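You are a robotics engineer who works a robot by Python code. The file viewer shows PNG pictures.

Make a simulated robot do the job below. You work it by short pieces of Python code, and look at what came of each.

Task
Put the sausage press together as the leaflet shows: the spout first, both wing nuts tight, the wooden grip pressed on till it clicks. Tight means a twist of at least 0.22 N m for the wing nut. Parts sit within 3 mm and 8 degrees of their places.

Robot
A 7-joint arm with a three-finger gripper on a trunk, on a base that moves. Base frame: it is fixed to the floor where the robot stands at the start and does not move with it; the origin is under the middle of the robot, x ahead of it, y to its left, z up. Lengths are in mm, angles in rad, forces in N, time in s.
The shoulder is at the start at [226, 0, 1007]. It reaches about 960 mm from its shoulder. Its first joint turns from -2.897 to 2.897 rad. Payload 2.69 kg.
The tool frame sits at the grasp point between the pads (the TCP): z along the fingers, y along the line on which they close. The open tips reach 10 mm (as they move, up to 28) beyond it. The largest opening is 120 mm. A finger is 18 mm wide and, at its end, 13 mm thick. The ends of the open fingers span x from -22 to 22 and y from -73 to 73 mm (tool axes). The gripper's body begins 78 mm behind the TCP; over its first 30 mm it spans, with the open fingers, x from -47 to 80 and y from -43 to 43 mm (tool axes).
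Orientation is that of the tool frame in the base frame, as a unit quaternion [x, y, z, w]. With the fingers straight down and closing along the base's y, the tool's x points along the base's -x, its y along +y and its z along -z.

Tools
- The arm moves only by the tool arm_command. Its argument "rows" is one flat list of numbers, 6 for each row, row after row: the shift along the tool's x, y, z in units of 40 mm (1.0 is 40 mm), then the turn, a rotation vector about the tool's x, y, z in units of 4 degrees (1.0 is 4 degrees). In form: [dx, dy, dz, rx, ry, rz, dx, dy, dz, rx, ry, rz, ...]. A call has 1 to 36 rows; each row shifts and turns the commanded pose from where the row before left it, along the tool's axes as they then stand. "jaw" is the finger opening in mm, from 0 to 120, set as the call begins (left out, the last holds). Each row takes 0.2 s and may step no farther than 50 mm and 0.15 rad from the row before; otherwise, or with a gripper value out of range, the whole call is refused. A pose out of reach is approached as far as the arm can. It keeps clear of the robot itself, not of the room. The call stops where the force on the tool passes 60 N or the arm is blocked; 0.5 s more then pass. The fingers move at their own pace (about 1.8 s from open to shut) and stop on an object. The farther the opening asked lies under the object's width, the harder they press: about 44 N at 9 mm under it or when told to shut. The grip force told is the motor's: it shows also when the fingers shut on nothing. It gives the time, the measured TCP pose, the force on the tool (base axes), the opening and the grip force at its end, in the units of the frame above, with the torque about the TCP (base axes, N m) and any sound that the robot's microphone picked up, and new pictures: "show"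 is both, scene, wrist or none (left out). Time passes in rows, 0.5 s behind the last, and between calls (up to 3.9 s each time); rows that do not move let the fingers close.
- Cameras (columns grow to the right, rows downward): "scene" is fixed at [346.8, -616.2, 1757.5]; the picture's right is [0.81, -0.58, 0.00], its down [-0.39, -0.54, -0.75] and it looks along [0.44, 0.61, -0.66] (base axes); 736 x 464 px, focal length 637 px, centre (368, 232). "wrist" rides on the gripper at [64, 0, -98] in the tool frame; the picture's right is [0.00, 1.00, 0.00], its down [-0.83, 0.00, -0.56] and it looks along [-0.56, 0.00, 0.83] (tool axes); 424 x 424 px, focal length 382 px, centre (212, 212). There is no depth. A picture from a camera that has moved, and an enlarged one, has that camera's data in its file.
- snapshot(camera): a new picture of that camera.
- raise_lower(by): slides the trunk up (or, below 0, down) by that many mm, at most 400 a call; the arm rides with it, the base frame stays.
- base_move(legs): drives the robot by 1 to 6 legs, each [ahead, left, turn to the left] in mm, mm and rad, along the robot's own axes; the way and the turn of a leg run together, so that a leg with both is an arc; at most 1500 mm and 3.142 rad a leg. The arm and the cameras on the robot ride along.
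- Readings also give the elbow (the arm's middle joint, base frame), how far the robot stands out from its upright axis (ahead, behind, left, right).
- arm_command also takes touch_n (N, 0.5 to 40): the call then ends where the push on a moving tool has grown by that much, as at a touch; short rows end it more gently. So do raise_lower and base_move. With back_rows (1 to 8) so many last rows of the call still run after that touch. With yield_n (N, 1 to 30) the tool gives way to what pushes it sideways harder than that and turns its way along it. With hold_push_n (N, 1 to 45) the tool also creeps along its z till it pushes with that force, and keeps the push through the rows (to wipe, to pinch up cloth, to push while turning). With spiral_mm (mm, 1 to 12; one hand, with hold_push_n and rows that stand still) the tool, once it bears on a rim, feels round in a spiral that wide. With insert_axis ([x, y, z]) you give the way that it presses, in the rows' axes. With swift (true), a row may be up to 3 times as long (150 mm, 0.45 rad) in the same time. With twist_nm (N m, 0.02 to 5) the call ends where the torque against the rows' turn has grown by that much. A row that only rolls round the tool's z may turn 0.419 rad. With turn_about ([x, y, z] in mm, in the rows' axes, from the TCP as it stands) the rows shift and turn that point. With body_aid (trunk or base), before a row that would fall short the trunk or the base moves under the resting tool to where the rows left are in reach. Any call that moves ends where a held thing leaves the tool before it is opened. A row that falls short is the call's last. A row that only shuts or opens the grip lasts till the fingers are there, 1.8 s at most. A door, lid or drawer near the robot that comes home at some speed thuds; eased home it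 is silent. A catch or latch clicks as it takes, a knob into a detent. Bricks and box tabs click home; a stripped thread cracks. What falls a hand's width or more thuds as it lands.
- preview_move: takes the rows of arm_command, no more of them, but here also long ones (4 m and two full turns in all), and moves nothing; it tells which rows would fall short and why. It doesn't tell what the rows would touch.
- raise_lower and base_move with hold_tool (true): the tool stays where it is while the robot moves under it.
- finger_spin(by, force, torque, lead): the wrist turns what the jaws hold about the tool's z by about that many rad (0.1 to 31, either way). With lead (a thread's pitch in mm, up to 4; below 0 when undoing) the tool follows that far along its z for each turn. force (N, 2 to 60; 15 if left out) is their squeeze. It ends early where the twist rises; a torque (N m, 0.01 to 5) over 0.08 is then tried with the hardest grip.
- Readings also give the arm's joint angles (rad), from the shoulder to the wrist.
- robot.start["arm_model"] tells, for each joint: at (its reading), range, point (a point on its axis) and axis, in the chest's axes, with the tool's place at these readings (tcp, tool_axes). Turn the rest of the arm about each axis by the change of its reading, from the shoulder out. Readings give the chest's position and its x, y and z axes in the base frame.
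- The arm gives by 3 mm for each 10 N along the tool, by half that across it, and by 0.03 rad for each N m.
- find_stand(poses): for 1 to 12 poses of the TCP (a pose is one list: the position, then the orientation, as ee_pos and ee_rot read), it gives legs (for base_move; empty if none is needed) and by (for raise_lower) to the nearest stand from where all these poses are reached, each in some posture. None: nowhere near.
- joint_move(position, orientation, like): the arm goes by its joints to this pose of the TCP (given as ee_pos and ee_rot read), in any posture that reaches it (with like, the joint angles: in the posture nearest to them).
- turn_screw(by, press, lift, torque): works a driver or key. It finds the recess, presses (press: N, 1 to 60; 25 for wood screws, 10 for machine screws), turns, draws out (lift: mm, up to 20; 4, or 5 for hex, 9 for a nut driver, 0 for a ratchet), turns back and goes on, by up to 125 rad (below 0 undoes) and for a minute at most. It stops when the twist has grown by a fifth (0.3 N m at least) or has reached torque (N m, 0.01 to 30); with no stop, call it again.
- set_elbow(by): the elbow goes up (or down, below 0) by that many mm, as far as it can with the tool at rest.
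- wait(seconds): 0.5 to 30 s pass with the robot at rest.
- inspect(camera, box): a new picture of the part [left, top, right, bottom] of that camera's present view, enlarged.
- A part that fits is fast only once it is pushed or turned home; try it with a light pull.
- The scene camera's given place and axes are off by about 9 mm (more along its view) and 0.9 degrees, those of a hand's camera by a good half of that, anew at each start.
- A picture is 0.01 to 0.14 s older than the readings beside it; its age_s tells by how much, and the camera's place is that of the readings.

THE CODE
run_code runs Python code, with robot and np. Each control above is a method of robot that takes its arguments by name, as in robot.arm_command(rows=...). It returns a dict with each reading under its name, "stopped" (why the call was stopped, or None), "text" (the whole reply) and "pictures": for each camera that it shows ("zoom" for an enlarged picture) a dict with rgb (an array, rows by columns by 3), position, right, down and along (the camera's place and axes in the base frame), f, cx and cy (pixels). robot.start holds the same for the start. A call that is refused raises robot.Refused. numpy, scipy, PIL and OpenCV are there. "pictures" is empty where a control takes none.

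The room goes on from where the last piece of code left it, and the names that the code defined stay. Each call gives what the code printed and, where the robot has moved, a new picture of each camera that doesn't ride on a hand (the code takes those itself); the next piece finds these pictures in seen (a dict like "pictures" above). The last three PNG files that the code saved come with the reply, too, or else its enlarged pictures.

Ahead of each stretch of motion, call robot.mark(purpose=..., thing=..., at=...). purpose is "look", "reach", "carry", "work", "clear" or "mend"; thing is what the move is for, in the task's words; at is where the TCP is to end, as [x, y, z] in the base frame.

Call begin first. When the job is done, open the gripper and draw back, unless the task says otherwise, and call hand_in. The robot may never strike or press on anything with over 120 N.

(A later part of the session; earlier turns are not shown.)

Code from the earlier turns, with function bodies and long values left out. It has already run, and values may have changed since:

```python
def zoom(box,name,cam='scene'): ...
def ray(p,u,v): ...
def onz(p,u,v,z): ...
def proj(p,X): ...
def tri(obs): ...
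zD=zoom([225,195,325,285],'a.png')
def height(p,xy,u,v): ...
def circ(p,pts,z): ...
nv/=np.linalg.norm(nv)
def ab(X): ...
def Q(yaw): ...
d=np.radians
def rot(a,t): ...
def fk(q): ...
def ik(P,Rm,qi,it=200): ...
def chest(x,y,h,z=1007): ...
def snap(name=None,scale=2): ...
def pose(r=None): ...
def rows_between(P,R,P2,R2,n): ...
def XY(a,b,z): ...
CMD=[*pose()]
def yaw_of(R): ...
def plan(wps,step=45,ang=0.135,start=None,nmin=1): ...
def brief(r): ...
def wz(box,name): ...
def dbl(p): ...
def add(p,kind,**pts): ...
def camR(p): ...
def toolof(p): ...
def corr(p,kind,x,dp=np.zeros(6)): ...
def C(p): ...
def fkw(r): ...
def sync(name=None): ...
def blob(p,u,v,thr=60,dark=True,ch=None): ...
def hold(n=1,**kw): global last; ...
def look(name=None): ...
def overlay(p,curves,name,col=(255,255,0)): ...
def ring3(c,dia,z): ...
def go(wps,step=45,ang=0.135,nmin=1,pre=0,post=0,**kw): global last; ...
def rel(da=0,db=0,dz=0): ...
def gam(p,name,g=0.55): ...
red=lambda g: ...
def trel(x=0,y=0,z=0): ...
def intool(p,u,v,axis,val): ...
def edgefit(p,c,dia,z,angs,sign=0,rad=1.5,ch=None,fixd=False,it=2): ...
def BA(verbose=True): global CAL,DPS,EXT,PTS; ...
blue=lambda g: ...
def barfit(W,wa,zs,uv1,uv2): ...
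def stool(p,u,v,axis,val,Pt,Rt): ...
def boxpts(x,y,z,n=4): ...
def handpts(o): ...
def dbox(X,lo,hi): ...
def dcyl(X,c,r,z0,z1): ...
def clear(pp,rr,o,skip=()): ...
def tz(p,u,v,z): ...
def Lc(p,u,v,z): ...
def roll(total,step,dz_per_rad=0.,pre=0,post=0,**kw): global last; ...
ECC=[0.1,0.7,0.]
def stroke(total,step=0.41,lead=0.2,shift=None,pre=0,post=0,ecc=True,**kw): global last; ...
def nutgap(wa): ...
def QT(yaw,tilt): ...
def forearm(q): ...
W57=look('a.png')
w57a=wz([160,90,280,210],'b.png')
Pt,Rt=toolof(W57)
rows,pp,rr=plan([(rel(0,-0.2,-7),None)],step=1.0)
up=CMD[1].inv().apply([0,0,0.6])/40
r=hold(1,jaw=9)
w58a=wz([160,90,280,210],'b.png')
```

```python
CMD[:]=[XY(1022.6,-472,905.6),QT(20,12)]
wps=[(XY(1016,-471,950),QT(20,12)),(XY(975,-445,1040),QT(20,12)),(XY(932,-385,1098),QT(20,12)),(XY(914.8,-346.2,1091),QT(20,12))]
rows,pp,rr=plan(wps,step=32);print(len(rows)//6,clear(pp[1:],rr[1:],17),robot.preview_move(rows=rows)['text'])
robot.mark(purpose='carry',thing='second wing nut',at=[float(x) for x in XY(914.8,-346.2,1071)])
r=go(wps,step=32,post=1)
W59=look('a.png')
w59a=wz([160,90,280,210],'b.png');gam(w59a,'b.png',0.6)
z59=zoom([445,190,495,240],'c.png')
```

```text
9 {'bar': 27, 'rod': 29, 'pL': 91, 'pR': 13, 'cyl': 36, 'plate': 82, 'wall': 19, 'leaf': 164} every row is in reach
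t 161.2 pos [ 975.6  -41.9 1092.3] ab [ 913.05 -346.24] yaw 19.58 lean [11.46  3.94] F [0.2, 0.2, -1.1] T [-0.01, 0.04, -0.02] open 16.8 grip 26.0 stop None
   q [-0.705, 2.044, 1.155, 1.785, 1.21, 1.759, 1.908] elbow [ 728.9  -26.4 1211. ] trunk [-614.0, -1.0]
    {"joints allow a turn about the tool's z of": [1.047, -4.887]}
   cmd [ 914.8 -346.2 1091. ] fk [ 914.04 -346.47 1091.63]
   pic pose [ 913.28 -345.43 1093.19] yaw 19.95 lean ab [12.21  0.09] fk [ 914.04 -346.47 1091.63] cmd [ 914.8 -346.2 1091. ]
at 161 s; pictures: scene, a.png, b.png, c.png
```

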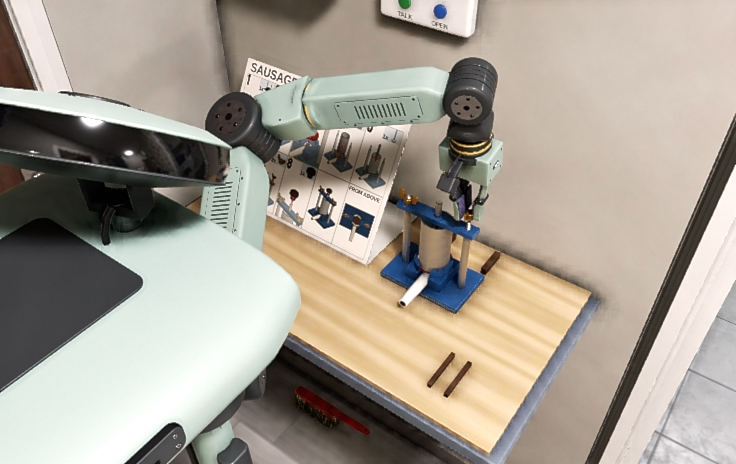

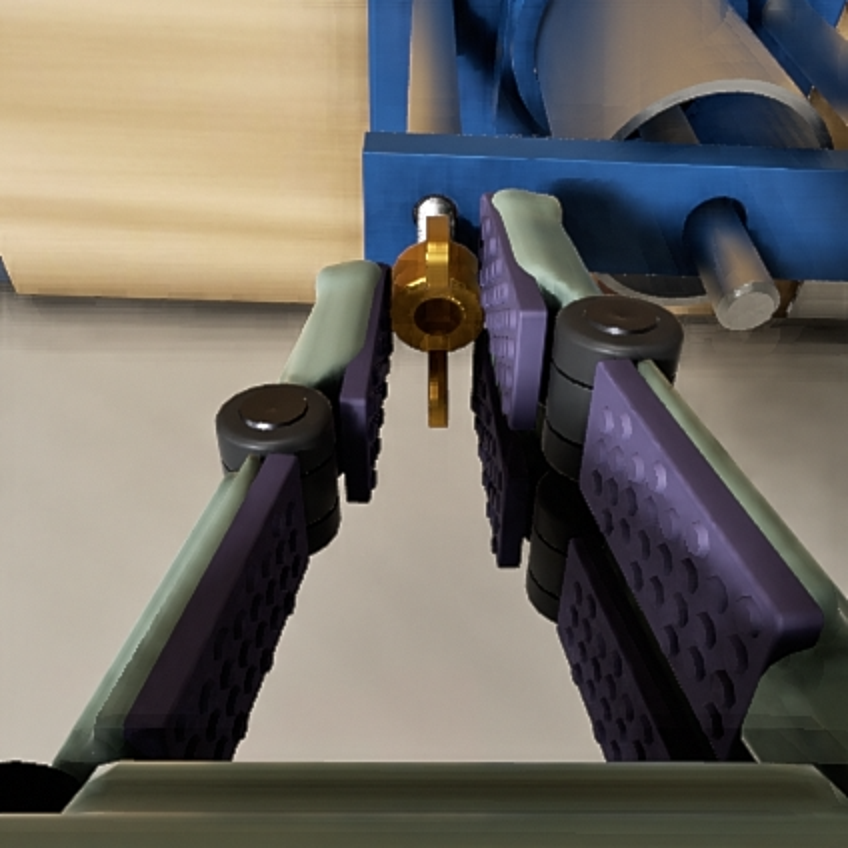

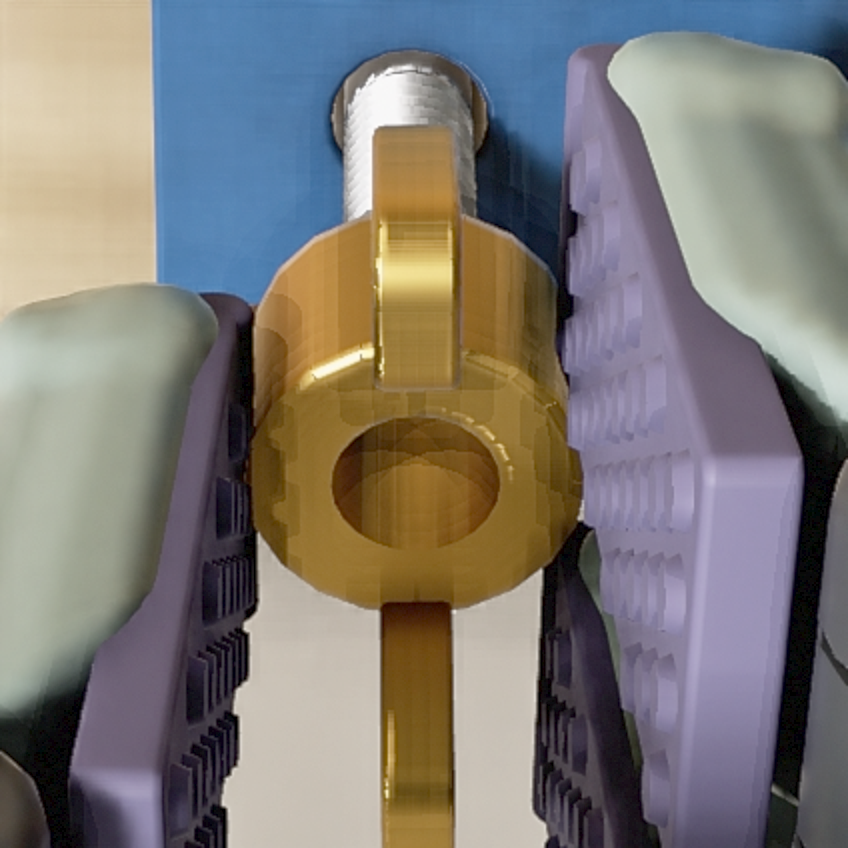

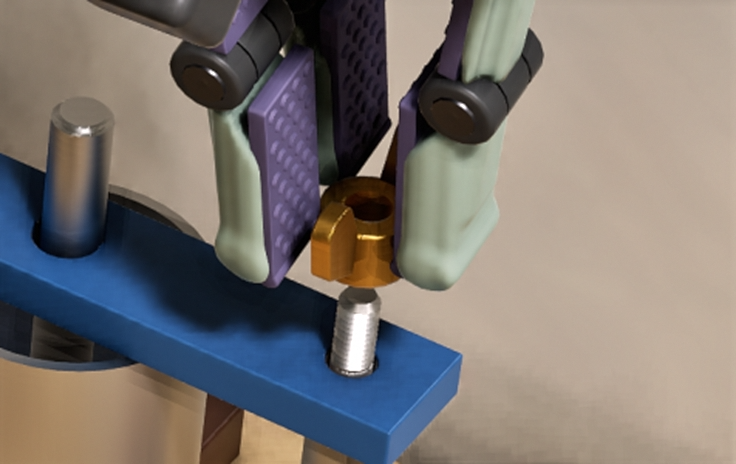

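```python
Pt,Rt=toolof(W59)
def ona(p,u,v,a):
    o,dd=ray(C(p),u,v);return ab(o+dd*((a-o@nv)/(dd@nv)))
print('stud sides',ona(w59a,343,190,920.2),ona(w59a,477,190,920.2))
print('bar hole',edgefit(w59a,onz(C(w59a),410,115,1030.4),10,1030.4,np.arange(75,286,5),rad=1.0,fixd=True))
print('stud front',ab(onz(C(w59a),408,66,1030.4)))
for dz in (22,23,24):
    z=Pt[2]-dz;h=onz(C(w59a),416,483,z);print('nut',edgefit(w59a,h,8.8,z,np.arange(0,360,6),rad=0.8,sign=1))
X,e=tri([(C(w59a),416,483),(C(z59),372,208)]);print('tri nut',ab(X),e)
for z in (1068,1069,1070):
    h=Lc(z59,372,208,z);print(h,0.587*h[0]-0.808*h[1])
for (u,v,z) in ((357,312,1043),(353,360,1031)):
    h=Lc(z59,u,v,z);print('stud',h,0.587*h[0]-0.808*h[1])
```

```text
stud sides [ 920.2  -348.88 1038.67] [ 920.2  -340.77 1038.24]
bar hole (array([ 920.41, -344.71, 1030.4 ]), 10, 0.1336731512709326)
stud front [ 916.54 -345.07 1030.4 ]
nut (array([ 916.88, -344.78, 1071.19]), np.float64(8.61248365117198), 0.01912480063756794)
nut (array([ 917.67, -344.75, 1070.19]), np.float64(8.687256170646167), 0.0175351356525959)
nut (array([ 918.46, -344.71, 1069.19]), np.float64(8.769118743217), 0.01901180899502597)
tri nut [ 921.81 -344.76 1065.32] [0.413009095731158, 0.41300909573145045]
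[ 919.29 -346.23 1068.  ] 819.3717286788353
[ 918.15 -346.73 1069.  ] 819.1140132536161
[ 917.01 -347.24 1070.  ] 818.8562978283967
stud [ 919.28 -345.99 1043.  ] 819.177492380689
stud [ 919.82 -346.22 1031.  ] 819.6792762059695
at 161 s; pictures: none, as the robot has not moved
```

```python
r=go([(XY(915.8,-346.3,1086),None),(XY(915.8,-346.3,1067),None)],step=1.6,touch_n=3)
W60=look()
w60a=wz([160,90,280,210],'b.png');gam(w60a,'b.png',0.6)
z60=zoom([445,190,495,240],'c.png')
```

```text
t 164.4 pos [ 978.4  -41.9 1070.5] ab [ 915.71 -347.12] yaw 19.58 lean [11.46  3.94] F [-0.3, -0.6, -0.2] T [-0.05, 0.0, -0.02] open 16.8 grip 25.4 stop stopped in row 14: the force on the tool changed by as much as was asked; the commanded pose now lies on the row's line, as far along as the tool got
   q [-0.71, 2.016, 1.182, 1.826, 1.236, 1.728, 1.892] elbow [ 734.56  -23.64 1201.7 ] trunk [-612.0, 1.0]
    {"joints allow a turn about the tool's z of": [1.047, -4.887], 'stopped in row 14': "the force on the tool changed by as much as was asked; the commanded pose now lies on the row's line, as far along as the tool got"}
   cmd [ 915.8  -346.3  1070.12] fk [ 915.44 -347.05 1069.74]
   pic pose [ 915.67 -345.16 1070.76] yaw 19.78 lean ab [12.26  0.01] fk [ 915.44 -347.05 1069.74] cmd [ 915.8  -346.3  1070.12]
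at 164 s; pictures: scene, b.png, c.png
```

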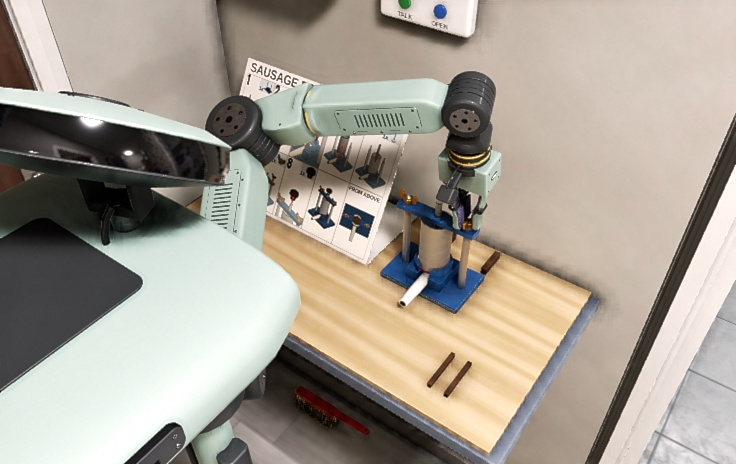

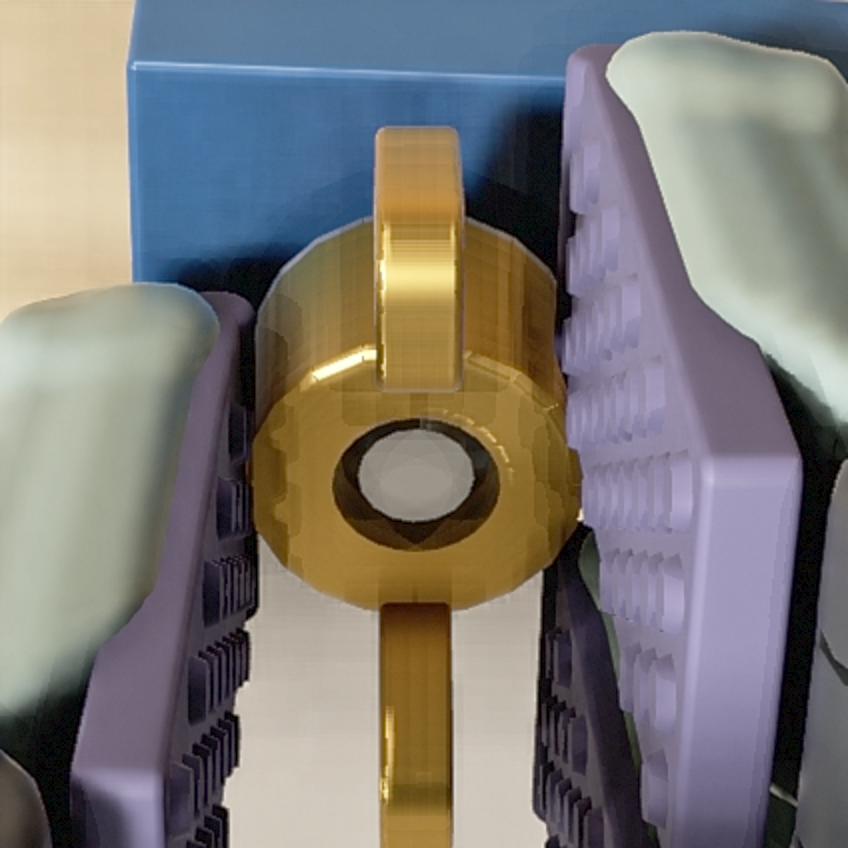

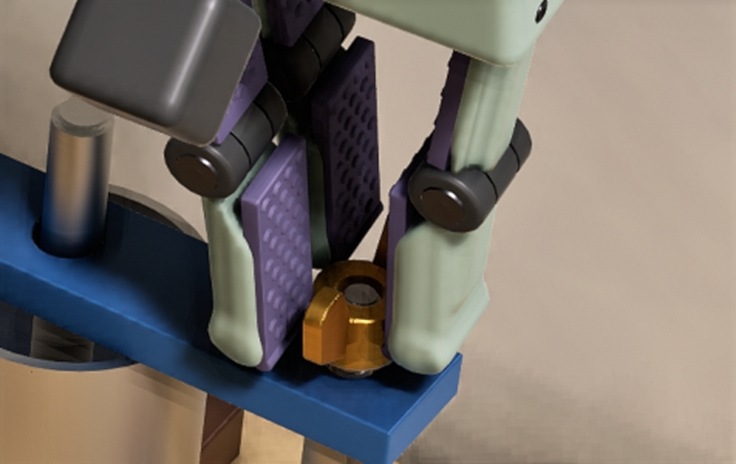

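```python
robot.mark(purpose='work',thing='second wing nut',at=[float(x) for x in XY(920.5,-346,1066)])
Pg=XY(920.5,-346.35,1069.8)
# rows are those of the nut-axis point, which rides with the tool
E=np.array(ECC)
start=[CMD[0]+CMD[1].apply(E),CMD[1]]
rows,pp,rr=plan([(Pg+Q(d(20)).apply(E),Q(d(20)))],ang=0.11,start=start)
tot=-(np.pi+0.2);n=9
rows=[0.]*18+rows+[0,0,0,0,0,float(np.degrees(tot/n)/4)]*n
r=robot.arm_command(rows=rows,jaw=51,turn_about=ECC);last=r;brief(r)
W61=look('a.png')
w61a=wz([160,90,280,210],'b.png');gam(w61a,'b.png',0.6)
Pt,Rt=toolof(W61)
```

```text
t 168.9 pos [ 981.9  -37.1 1071.6] ab [ 920.54 -343.66] yaw -149.04 lean [0.22 0.06] F [0.2, 0.8, 0.0] T [-0.02, 0.0, 0.02] open 50.7 grip 0.0 stop None
   q [-0.648, 2.04, 1.274, 1.641, 1.07, 1.798, -1.347] elbow [ 742.35  -44.34 1207.5 ] trunk [-612.0, 1.0]
    {"joints allow a turn about the tool's z of": [4.363, -1.571]}
   pic pose [ 920.86 -343.89 1072.98] yaw -148.81 lean ab [ 0.15 -0.15] fk [ 919.29 -343.46 1071.73] cmd [ 915.8  -346.3  1070.12]
at 169 s; pictures: scene, a.png, b.png
```

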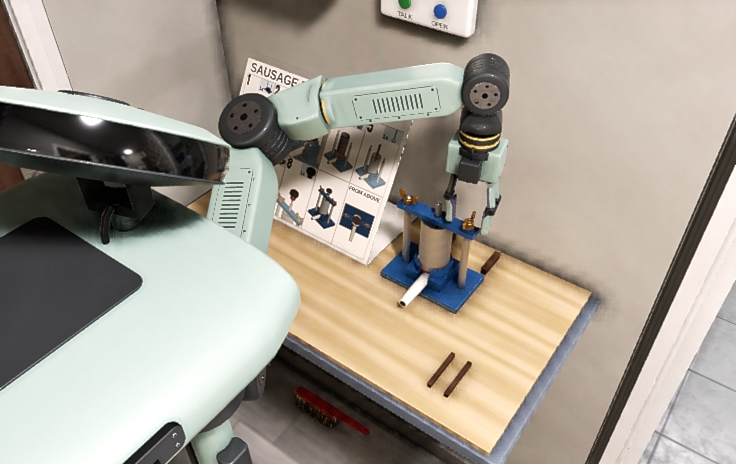

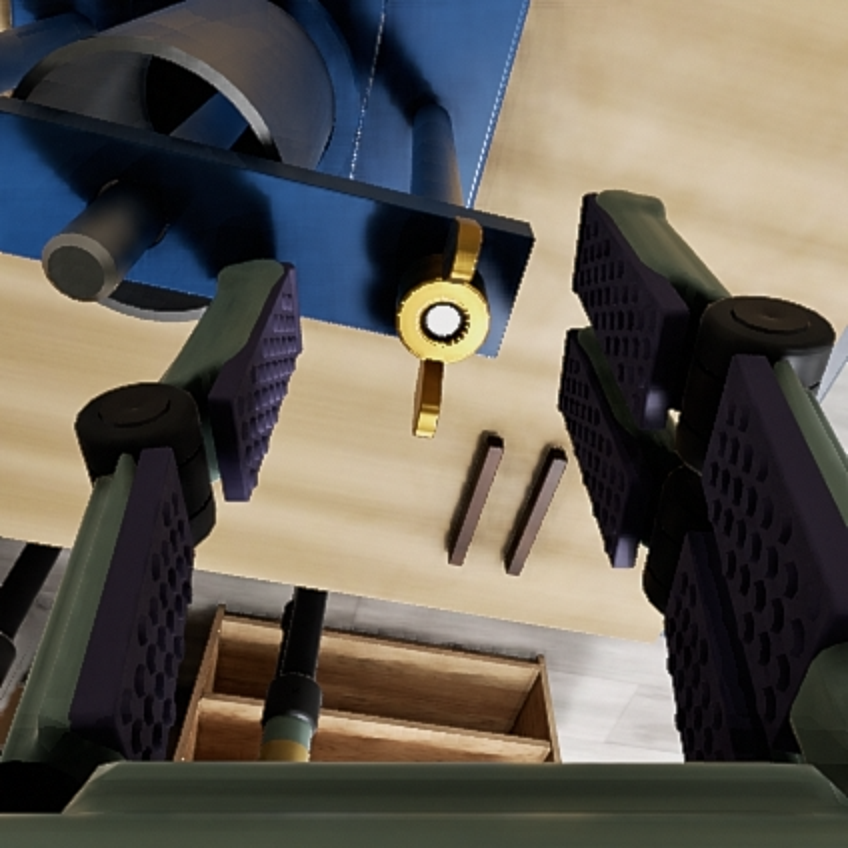

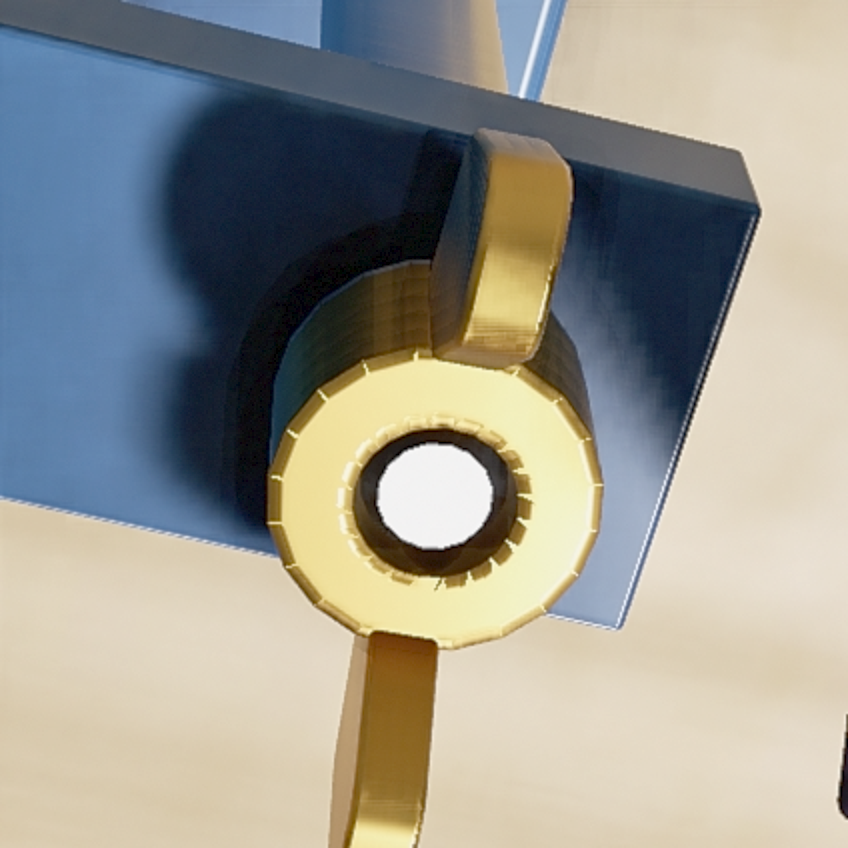

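```python
s=np.array([-0.5,0.7,1.3])/40
r=robot.arm_command(rows=[float(x) for x in s]+[0.]*3+[0.]*18,jaw=8);last=r;brief(r)
r=stroke(4.25,step=0.33,lead=0,pre=1,hold_push_n=5,twist_nm=0.15)
W62=look()
w62a=wz([160,90,280,210],'b.png');gam(w62a,'b.png',0.6)
z62=zoom([445,195,495,245],'c.png')
```

```text
t 169.8 pos [ 981.5  -38.7 1071.1] ab [ 919.66 -345.06] yaw -149.15 lean [0.22 0.06] F [0.9, -0.9, 0.0] T [-0.02, -0.05, -0.07] open 16.6 grip 18.9 stop None
   q [-0.648, 2.04, 1.274, 1.646, 1.07, 1.794, -1.349] elbow [ 742.35  -44.34 1207.5 ] trunk [-612.0, 1.0]
    {'mean force': [0.56, -0.44, 0.16], "joints allow a turn about the tool's z of": [4.363, -1.571]}
t 173.1 pos [ 980.9  -39.6 1070.1] ab [ 918.81 -345.72] yaw -32.52 lean [ 0.47 -0.02] F [0.9, -0.4, 2.1] T [-0.09, 0.08, 0.01] open 16.6 grip 32.7 stop None
   q [-0.539, 1.799, 1.068, 1.651, 1.278, 2.032, 2.789] elbow [ 782.41  -56.01 1135.6 ] trunk [-612.0, 1.0]
    {"joints allow a turn about the tool's z of": [0.175, -5.934]}
   fk [ 917.35 -346.3  1070.21] dq7 4.138
   pic pose [ 920.75 -345.63 1071.69] yaw -32.28 lean ab [ 0.42 -0.22] fk [ 917.35 -346.3  1070.21] cmd [ 915.8  -346.3  1070.12]
at 173 s; pictures: scene, b.png, c.png
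```

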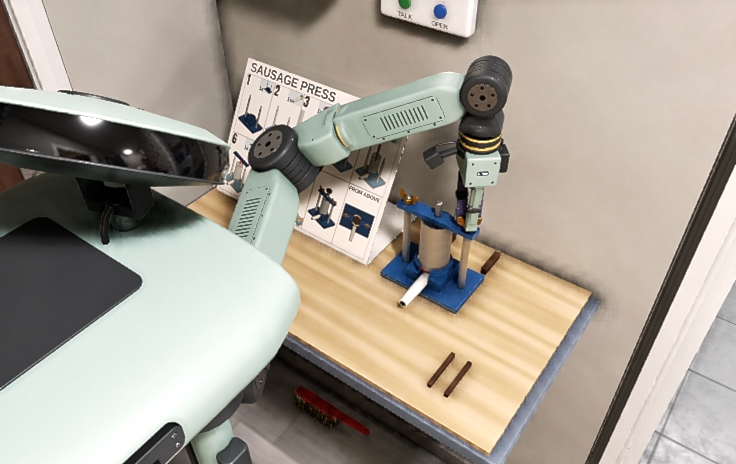

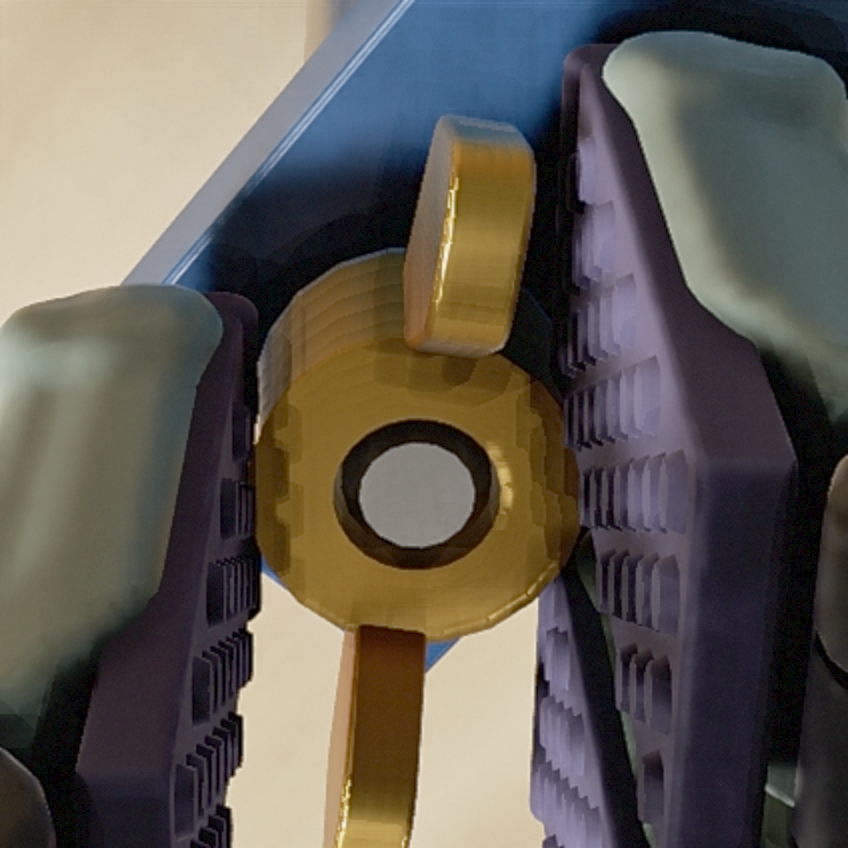

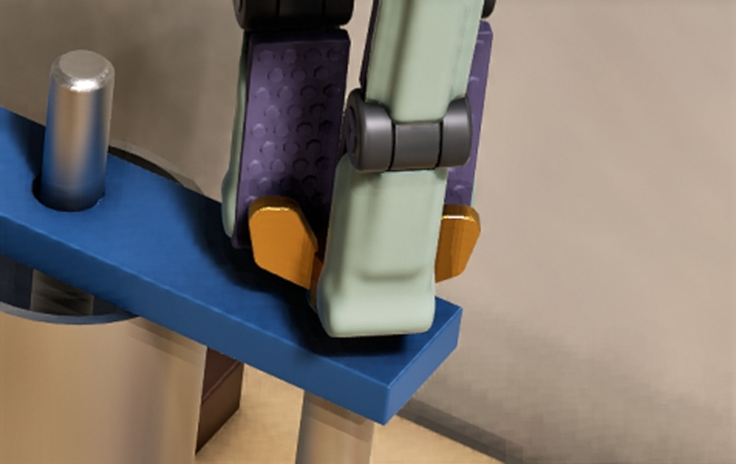

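```python
r=stroke(-5.85,lead=0,pre=3,jaw=51)
r=stroke(6.0,pre=4,jaw=8,twist_nm=0.14)
W63=look();w63a=wz([160,90,280,210],'a.png');gam(w63a,'a.png',0.6)
if r['stopped'] is None and np.hypot(*r['wrist_force'][:2])<9:
    r=stroke(-6.0,lead=0,pre=3,jaw=51)
    r=stroke(6.0,pre=4,jaw=8,twist_nm=0.14)
    W64=look();w64a=wz([160,90,280,210],'b.png');gam(w64a,'b.png',0.6)
z64=zoom([445,195,495,245],'c.png')
```

```text
t 177.8 pos [ 980.1  -38.2 1068.4] ab [ 918.49 -344.14] yaw -56.97 lean [0.31 0.09] F [-0.4, -0.2, -0.4] T [0.01, -0.02, 0.01] open 51.4 grip 0.1 stop None
   q [-0.661, 2.089, 1.314, 1.649, 1.031, 1.751, -2.932] elbow [ 736.02  -44.03 1219.2 ] trunk [-612.0, 1.0]
    {"joints allow a turn about the tool's z of": [5.934, 0.0]}
   fk [ 918.94 -345.14 1068.13] dq7 -5.721
t 182.9 pos [ 981.2  -39.1 1067.1] ab [ 919.25 -345.34] yaw -41.11 lean [ 0.2  -0.44] F [-2.7, -0.1, -0.5] T [-0.2, 0.14, 0.05] open 15.9 grip 32.4 stop None
   q [-0.574, 1.866, 1.131, 1.644, 1.215, 1.958, 2.969] elbow [ 769.68  -48.32 1154.  ] trunk [-612.0, 1.0]
    {"joints allow a turn about the tool's z of": [0.0, -6.109]}
   fk [ 920.25 -346.3  1066.88] dq7 5.901
   pic pose [ 919.1  -345.55 1067.85] yaw -40.87 lean ab [ 0.06 -0.43] fk [ 920.25 -346.3  1066.88] cmd [ 915.8  -346.3  1070.12]
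t 187.6 pos [ 981.3  -39.  1066.6] ab [ 919.38 -345.28] yaw -56.98 lean [ 0.61 -0.07] F [0.3, -0.3, -1.0] T [-0.01, -0.04, -0.01] open 50.9 grip 0.0 stop None
   q [-0.674, 2.112, 1.339, 1.658, 1.011, 1.714, -2.922] elbow [ 727.23  -42.6  1231.9 ] trunk [-612.0, 1.0]
    {"joints allow a turn about the tool's z of": [5.934, 0.0]}
   fk [ 919.98 -344.42 1065.71] dq7 -5.891
t 192.6 pos [ 981.9  -40.  1064.7] ab [ 919.63 -346.42] yaw -40.96 lean [ 0.35 -0.37] F [0.9, 0.0, 0.0] T [-0.21, 0.16, 0.03] open 15.6 grip 32.3 stop None
   q [-0.588, 1.88, 1.15, 1.655, 1.203, 1.934, 2.972] elbow [ 766.92  -44.25 1154.9 ] trunk [-612.0, 1.0]
    {"joints allow a turn about the tool's z of": [0.0, -6.109]}
   fk [ 918.76 -345.09 1065.9 ] dq7 5.894
   pic pose [ 919.79 -345.53 1066.06] yaw -40.73 lean ab [ 0.12 -0.51] fk [ 918.76 -345.09 1065.9 ] cmd [ 915.8  -346.3  1070.12]
at 193 s; pictures: scene, a.png, b.png, c.png
```

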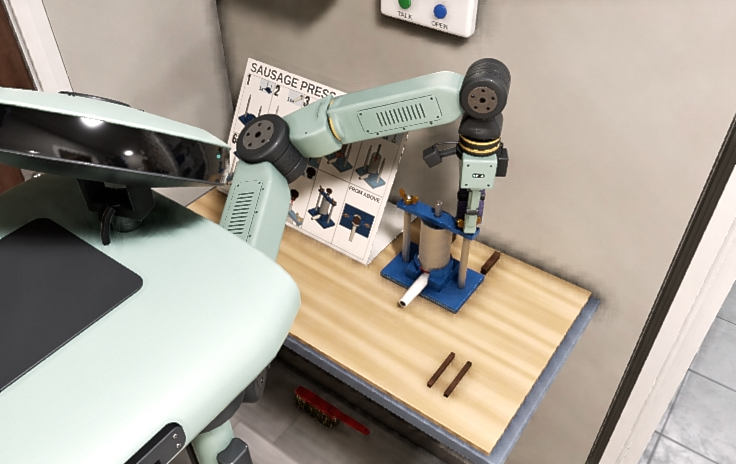

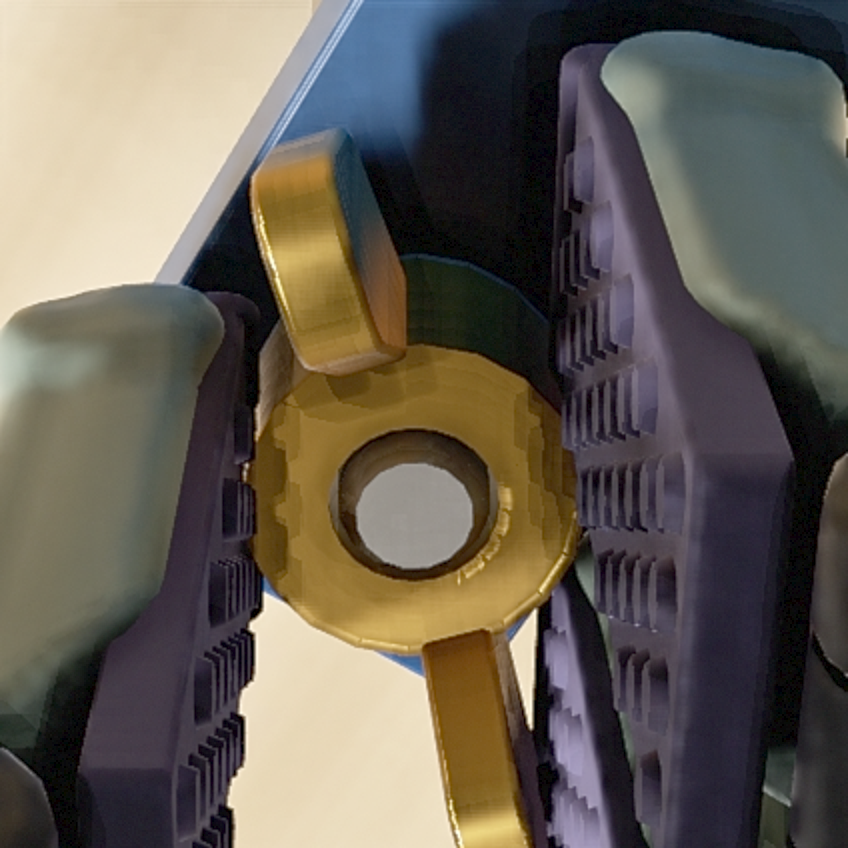

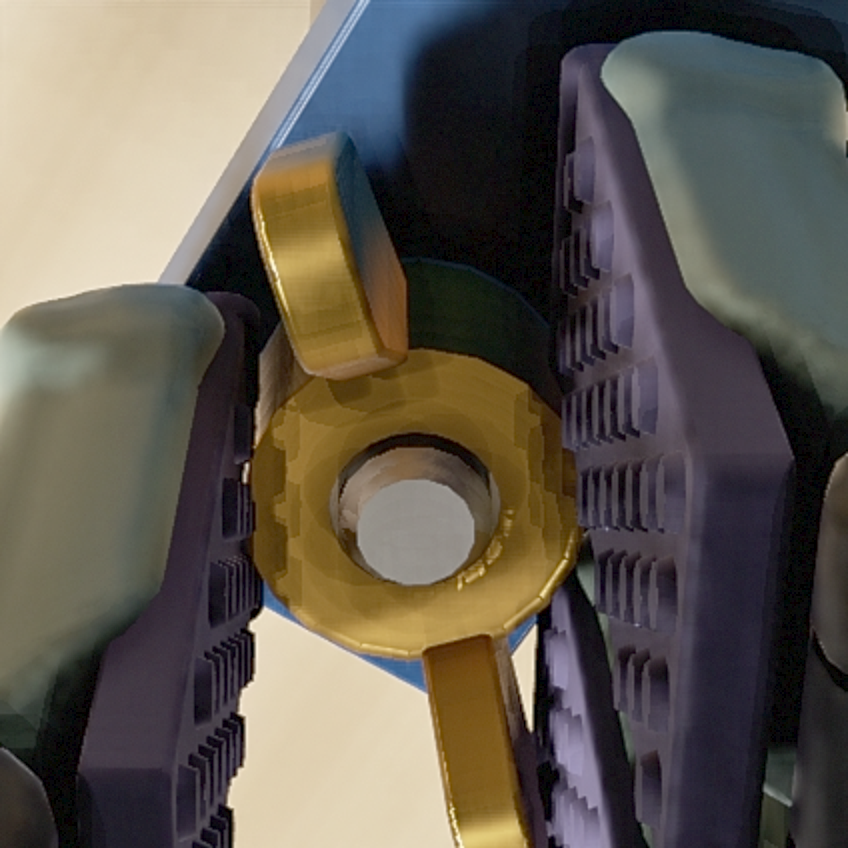

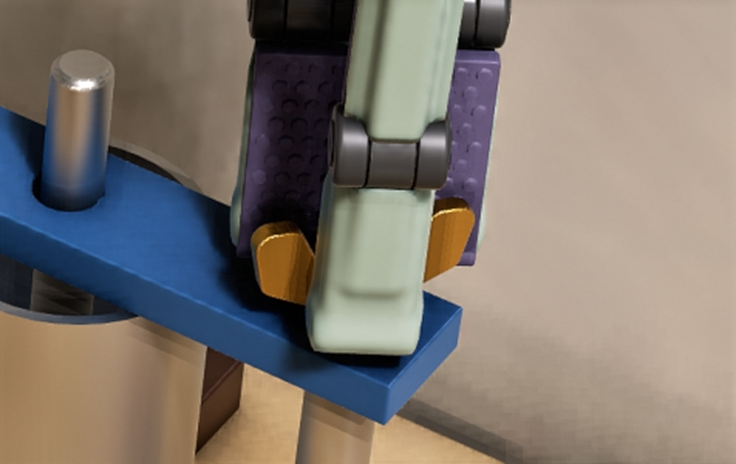

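```python
r=stroke(-6.0,lead=0.1,pre=3,jaw=51)
r=stroke(6.0,step=0.3,lead=0.15,pre=4,jaw=7,twist_nm=0.12)
W65=look();w65a=wz([160,90,280,210],'b.png');gam(w65a,'b.png',0.6)
```

```text
t 197.3 pos [ 980.2  -37.3 1067.4] ab [ 918.87 -343.32] yaw -57.13 lean [ 0.6  -0.33] F [-0.3, 0.0, -0.1] T [-0.03, 0.02, 0.0] open 50.9 grip 0.0 stop None
   q [-0.668, 2.08, 1.316, 1.658, 1.033, 1.738, -2.932] elbow [ 734.51  -44.8  1221.5 ] trunk [-612.0, 1.0]
    {"joints allow a turn about the tool's z of": [5.934, 0.0]}
   fk [ 919.36 -344.93 1065.46] dq7 -5.904
t 203.4 pos [ 981.6  -40.3 1065.1] ab [ 919.25 -346.61] yaw -41.22 lean [ 0.17 -0.19] F [0.7, 3.0, 0.3] T [-0.02, 0.04, 0.05] open 15.9 grip 34.4 stop None
   q [-0.576, 1.859, 1.134, 1.656, 1.222, 1.957, 2.965] elbow [ 773.92  -48.25 1150.6 ] trunk [-612.0, 1.0]
    {"joints allow a turn about the tool's z of": [0.0, -6.109]}
   fk [ 919.17 -345.55 1063.95] dq7 5.897
   pic pose [ 918.63 -345.81 1064.72] yaw -40.91 lean ab [ 0.12 -0.36] fk [ 919.17 -345.55 1063.95] cmd [ 915.8  -346.3  1070.12]
at 203 s; pictures: scene, b.png
```

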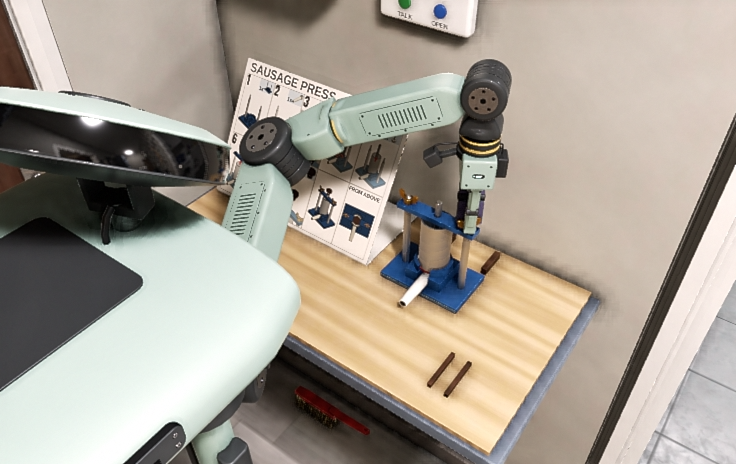

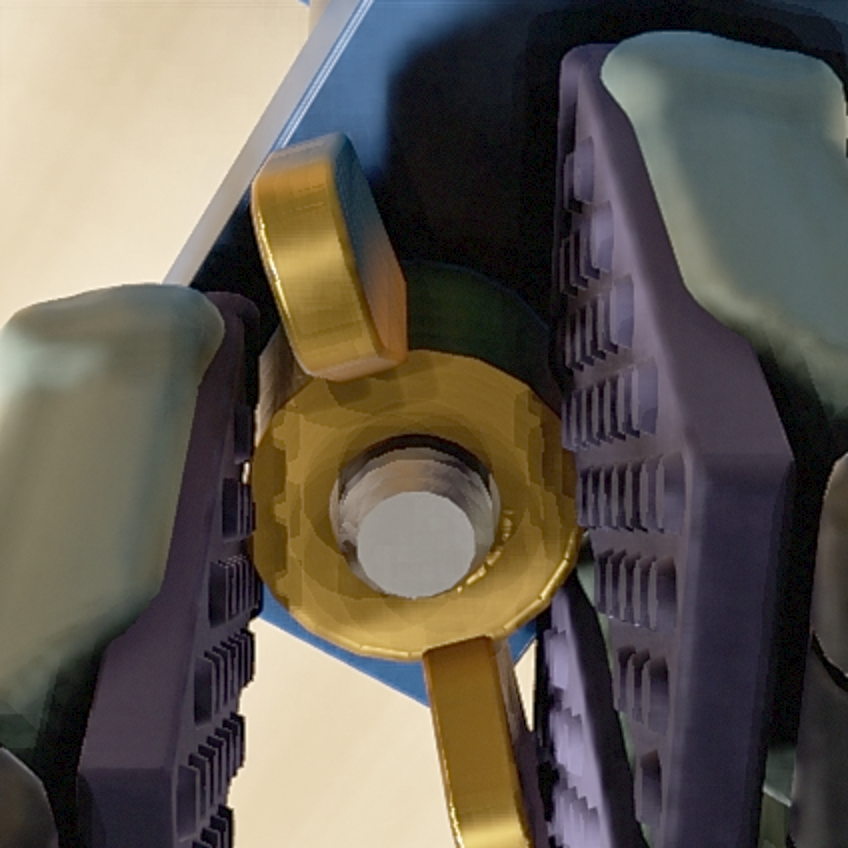

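```python
r=stroke(-(np.pi+0.03),lead=0.1,shift=XY(0.2,0.4,0),pre=2,jaw=51)
r=stroke(np.pi+0.03,step=0.11,lead=0.1,pre=4,jaw=6,twist_nm=0.22)
W66=look();w66a=wz([160,90,280,210],'b.png');gam(w66a,'b.png',0.6)
```

```text
t 206.7 pos [ 982.7  -37.9 1065.3] ab [ 921.05 -344.67] yaw 140.99 lean [ 0.43 -0.15] F [-0.2, -0.3, 0.2] T [-0.01, -0.02, -0.03] open 50.9 grip 0.0 stop None
   q [-0.644, 2.016, 1.267, 1.655, 1.093, 1.801, -0.138] elbow [ 746.26  -41.42 1198.1 ] trunk [-612.0, 1.0]
    {"joints allow a turn about the tool's z of": [3.142, -2.967]}
   fk [ 920.53 -345.01 1064.94] dq7 -3.103
t 213.9 pos [ 981.1  -39.  1064.4] ab [ 919.19 -345.22] yaw -11.13 lean [ 0.29 -0.6 ] F [0.4, -1.2, -0.1] T [-0.05, 0.04, -0.15] open 16.1 grip 36.7 stop stopped in row 29: the torque grew by the amount asked; the commanded pose is now the measured one
   q [-0.593, 1.888, 1.162, 1.656, 1.194, 1.916, 2.457] elbow [ 764.64  -44.76 1160.9 ] trunk [-614.0, -1.0]
    {"joints allow a turn about the tool's z of": [0.524, -5.585], 'stopped in row 29': 'the torque grew by the amount asked; the commanded pose is now the measured one'}
   fk [ 919.69 -347.5  1064.74] dq7 2.595
   pic pose [ 919.34 -346.04 1066.56] yaw -11.00 lean ab [ 0.21 -0.64] fk [ 919.69 -347.5  1064.74] cmd [ 915.8  -346.3  1070.12]
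at 214 s; pictures: scene, b.png
```

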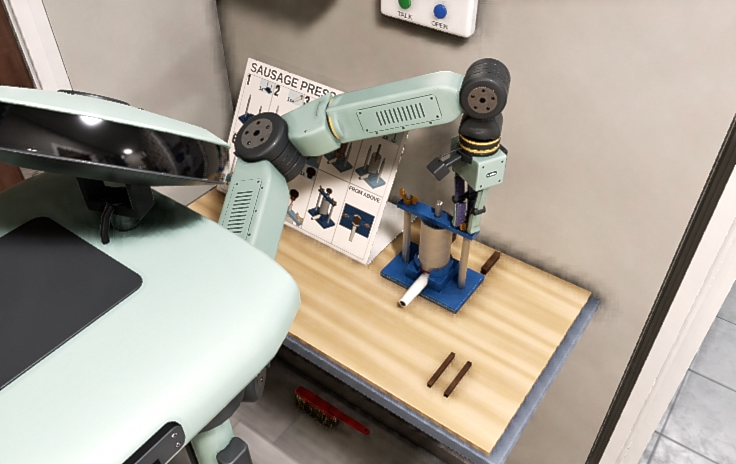

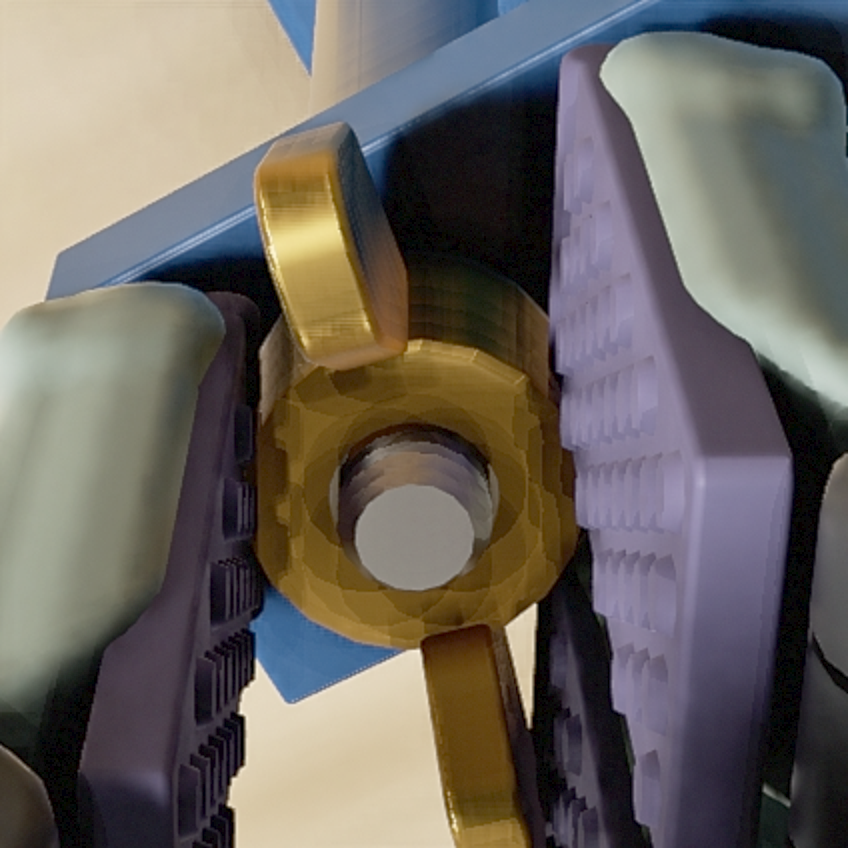

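```python
r=stroke(0.24,step=0.04,lead=0,post=2,twist_nm=0.7)
W67=look();w67a=wz([160,90,280,210],'b.png');gam(w67a,'b.png',0.6)
tq=[]
for i in range(2):
    last=robot.wait(seconds=0.5);tq.append(last['torque'][2])
print(tq,last['mean force'],yaw_of(pose()[1]))
```

```text
t 217.2 pos [ 981.   -38.8 1064.4] ab [ 919.15 -344.99] yaw -23.76 lean [ 0.19 -0.74] F [-2.6, -1.5, 0.0] T [-0.27, 0.16, 0.33] open 16.4 grip 37.6 stop None
   q [-0.606, 1.911, 1.183, 1.656, 1.171, 1.894, 2.69] elbow [ 764.26  -43.05 1169.9 ] trunk [-614.0, -1.0]
    {'mean force': [-2.11, -2.95, 0.05], "joints allow a turn about the tool's z of": [0.349, -5.76]}
   fk [ 919.59 -345.5  1065.45] dq7 0.233
   pic pose [ 919.79 -344.76 1064.75] yaw -23.60 lean ab [-0.04 -0.64] fk [ 919.59 -345.5  1065.45] cmd [ 915.8  -346.3  1070.12]
[0.26, 0.19] [-1.97, -2.16, 0.34] -23.898780336509727
at 218 s; pictures: scene, b.png
```

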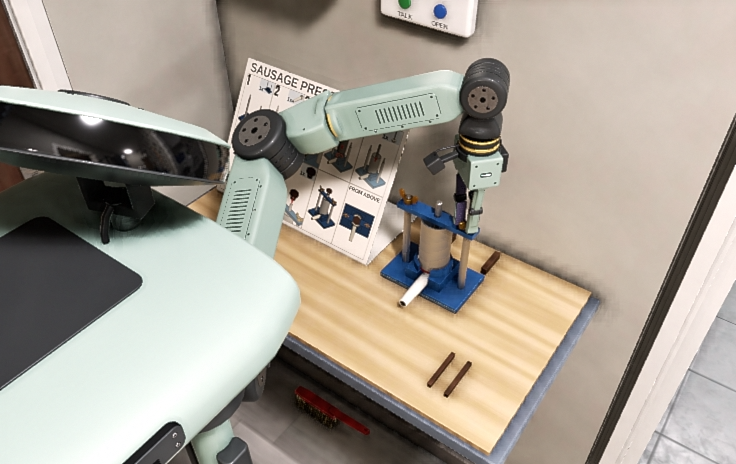

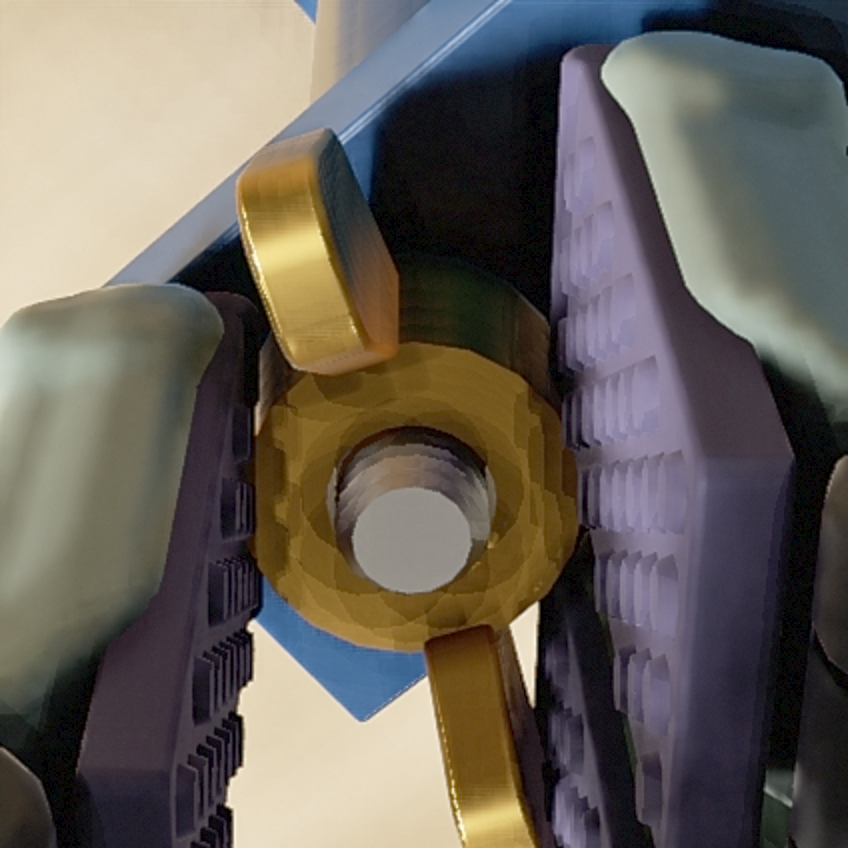

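```python
r=stroke(0.13,step=0.044,lead=0,post=2,twist_nm=0.4)
W68=look();w68a=wz([160,90,280,210],'b.png');gam(w68a,'b.png',0.6)
tq=[]
for i in range(2):
    last=robot.wait(seconds=0.5);tq.append(last['torque'][2])
print(tq,last['mean force'],yaw_of(pose()[1]))
kb=circ(C(zD),[(235,392),(262,404),(292,390),(280,400),(245,400)],870);print('knob foot',ab(np.r_[kb[0],0]),kb[1])
for z in (895,898,901): 
    o=circ(C(zD),[(200,335),(258,292),(312,327),(256,366)],z);print(z,ab(np.r_[o[0],0]),o[1])
```

```text
t 219.9 pos [ 981.   -38.7 1064.4] ab [ 919.19 -344.9 ] yaw -30.49 lean [ 0.18 -0.64] F [0.0, 0.4, -0.1] T [-0.04, 0.07, 0.19] open 16.4 grip 37.8 stop stopped in row 4: the torque grew by the amount asked; the commanded pose is now the measured one
   q [-0.599, 1.897, 1.171, 1.655, 1.183, 1.909, 2.798] elbow [ 765.79  -47.67 1164.4 ] trunk [-614.0, -1.0]
    {"joints allow a turn about the tool's z of": [0.175, -5.934], 'stopped in row 4': 'the torque grew by the amount asked; the commanded pose is now the measured one'}
   fk [ 919.69 -345.38 1065.72] dq7 0.105
   pic pose [ 920.48 -344.65 1066.17] yaw -30.27 lean ab [-0.11 -0.64] fk [ 919.69 -345.38 1065.72] cmd [ 915.8  -346.3  1070.12]
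[0.16, 0.19] [-0.02, 0.05, 0.02] -30.37874416869504
knob foot [741.74  15.39   0.  ] 23.709002016147227
895 [744.03  18.02   0.  ] 41.603775488734385
898 [741.92  15.54   0.  ] 41.458241434366315
901 [739.81  13.05   0.  ] 41.31270738004164
at 221 s; pictures: scene, b.png
```

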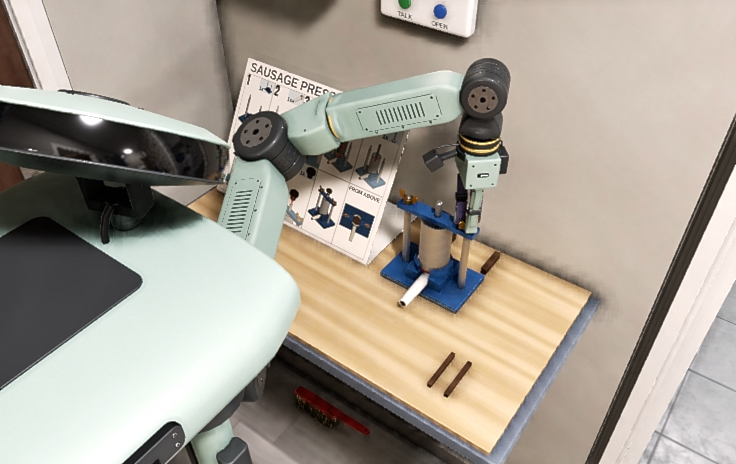

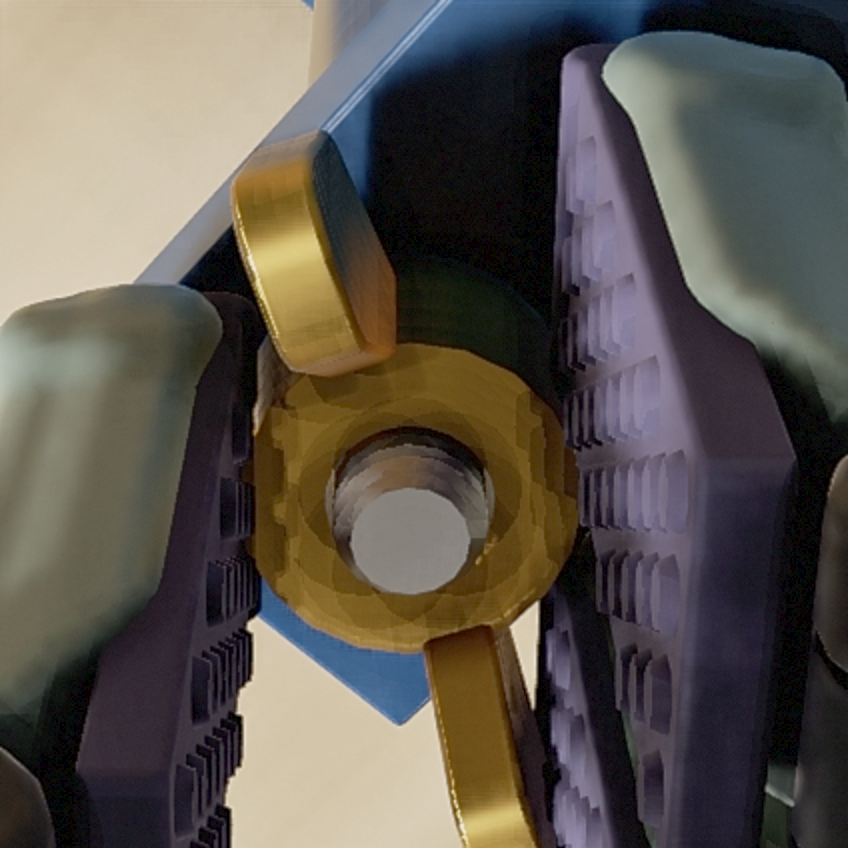

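```python
r=stroke(0.02,step=0.01,lead=0,post=2)
tq=[]
for i in range(3):
    last=robot.wait(seconds=0.5);tq.append(last['torque'][2])
print(tq,last['mean force'],yaw_of(pose()[1]))
W69=look()
```

```text
t 221.9 pos [ 980.9  -38.7 1064.4] ab [ 919.09 -344.87] yaw -30.74 lean [ 0.07 -0.61] F [0.5, 1.4, 0.4] T [-0.04, -0.09, 0.47] open 16.4 grip 37.4 stop None
   q [-0.599, 1.895, 1.169, 1.656, 1.183, 1.909, 2.803] elbow [ 765.79  -47.67 1164.4 ] trunk [-614.0, -1.0]
    {'mean force': [3.03, 1.14, 0.16], "joints allow a turn about the tool's z of": [0.175, -5.934]}
   fk [ 919.63 -345.6  1065.39] dq7 0.005
[0.35, 0.35, 0.32] [2.09, 2.23, 0.1] -31.102247900542377
   pic pose [ 919.63 -345.68 1065.64] yaw -30.93 lean ab [-0.15 -0.76] fk [ 919.4  -346.02 1065.51] cmd [ 915.8  -346.3  1070.12]
at 223 s; pictures: scene
```

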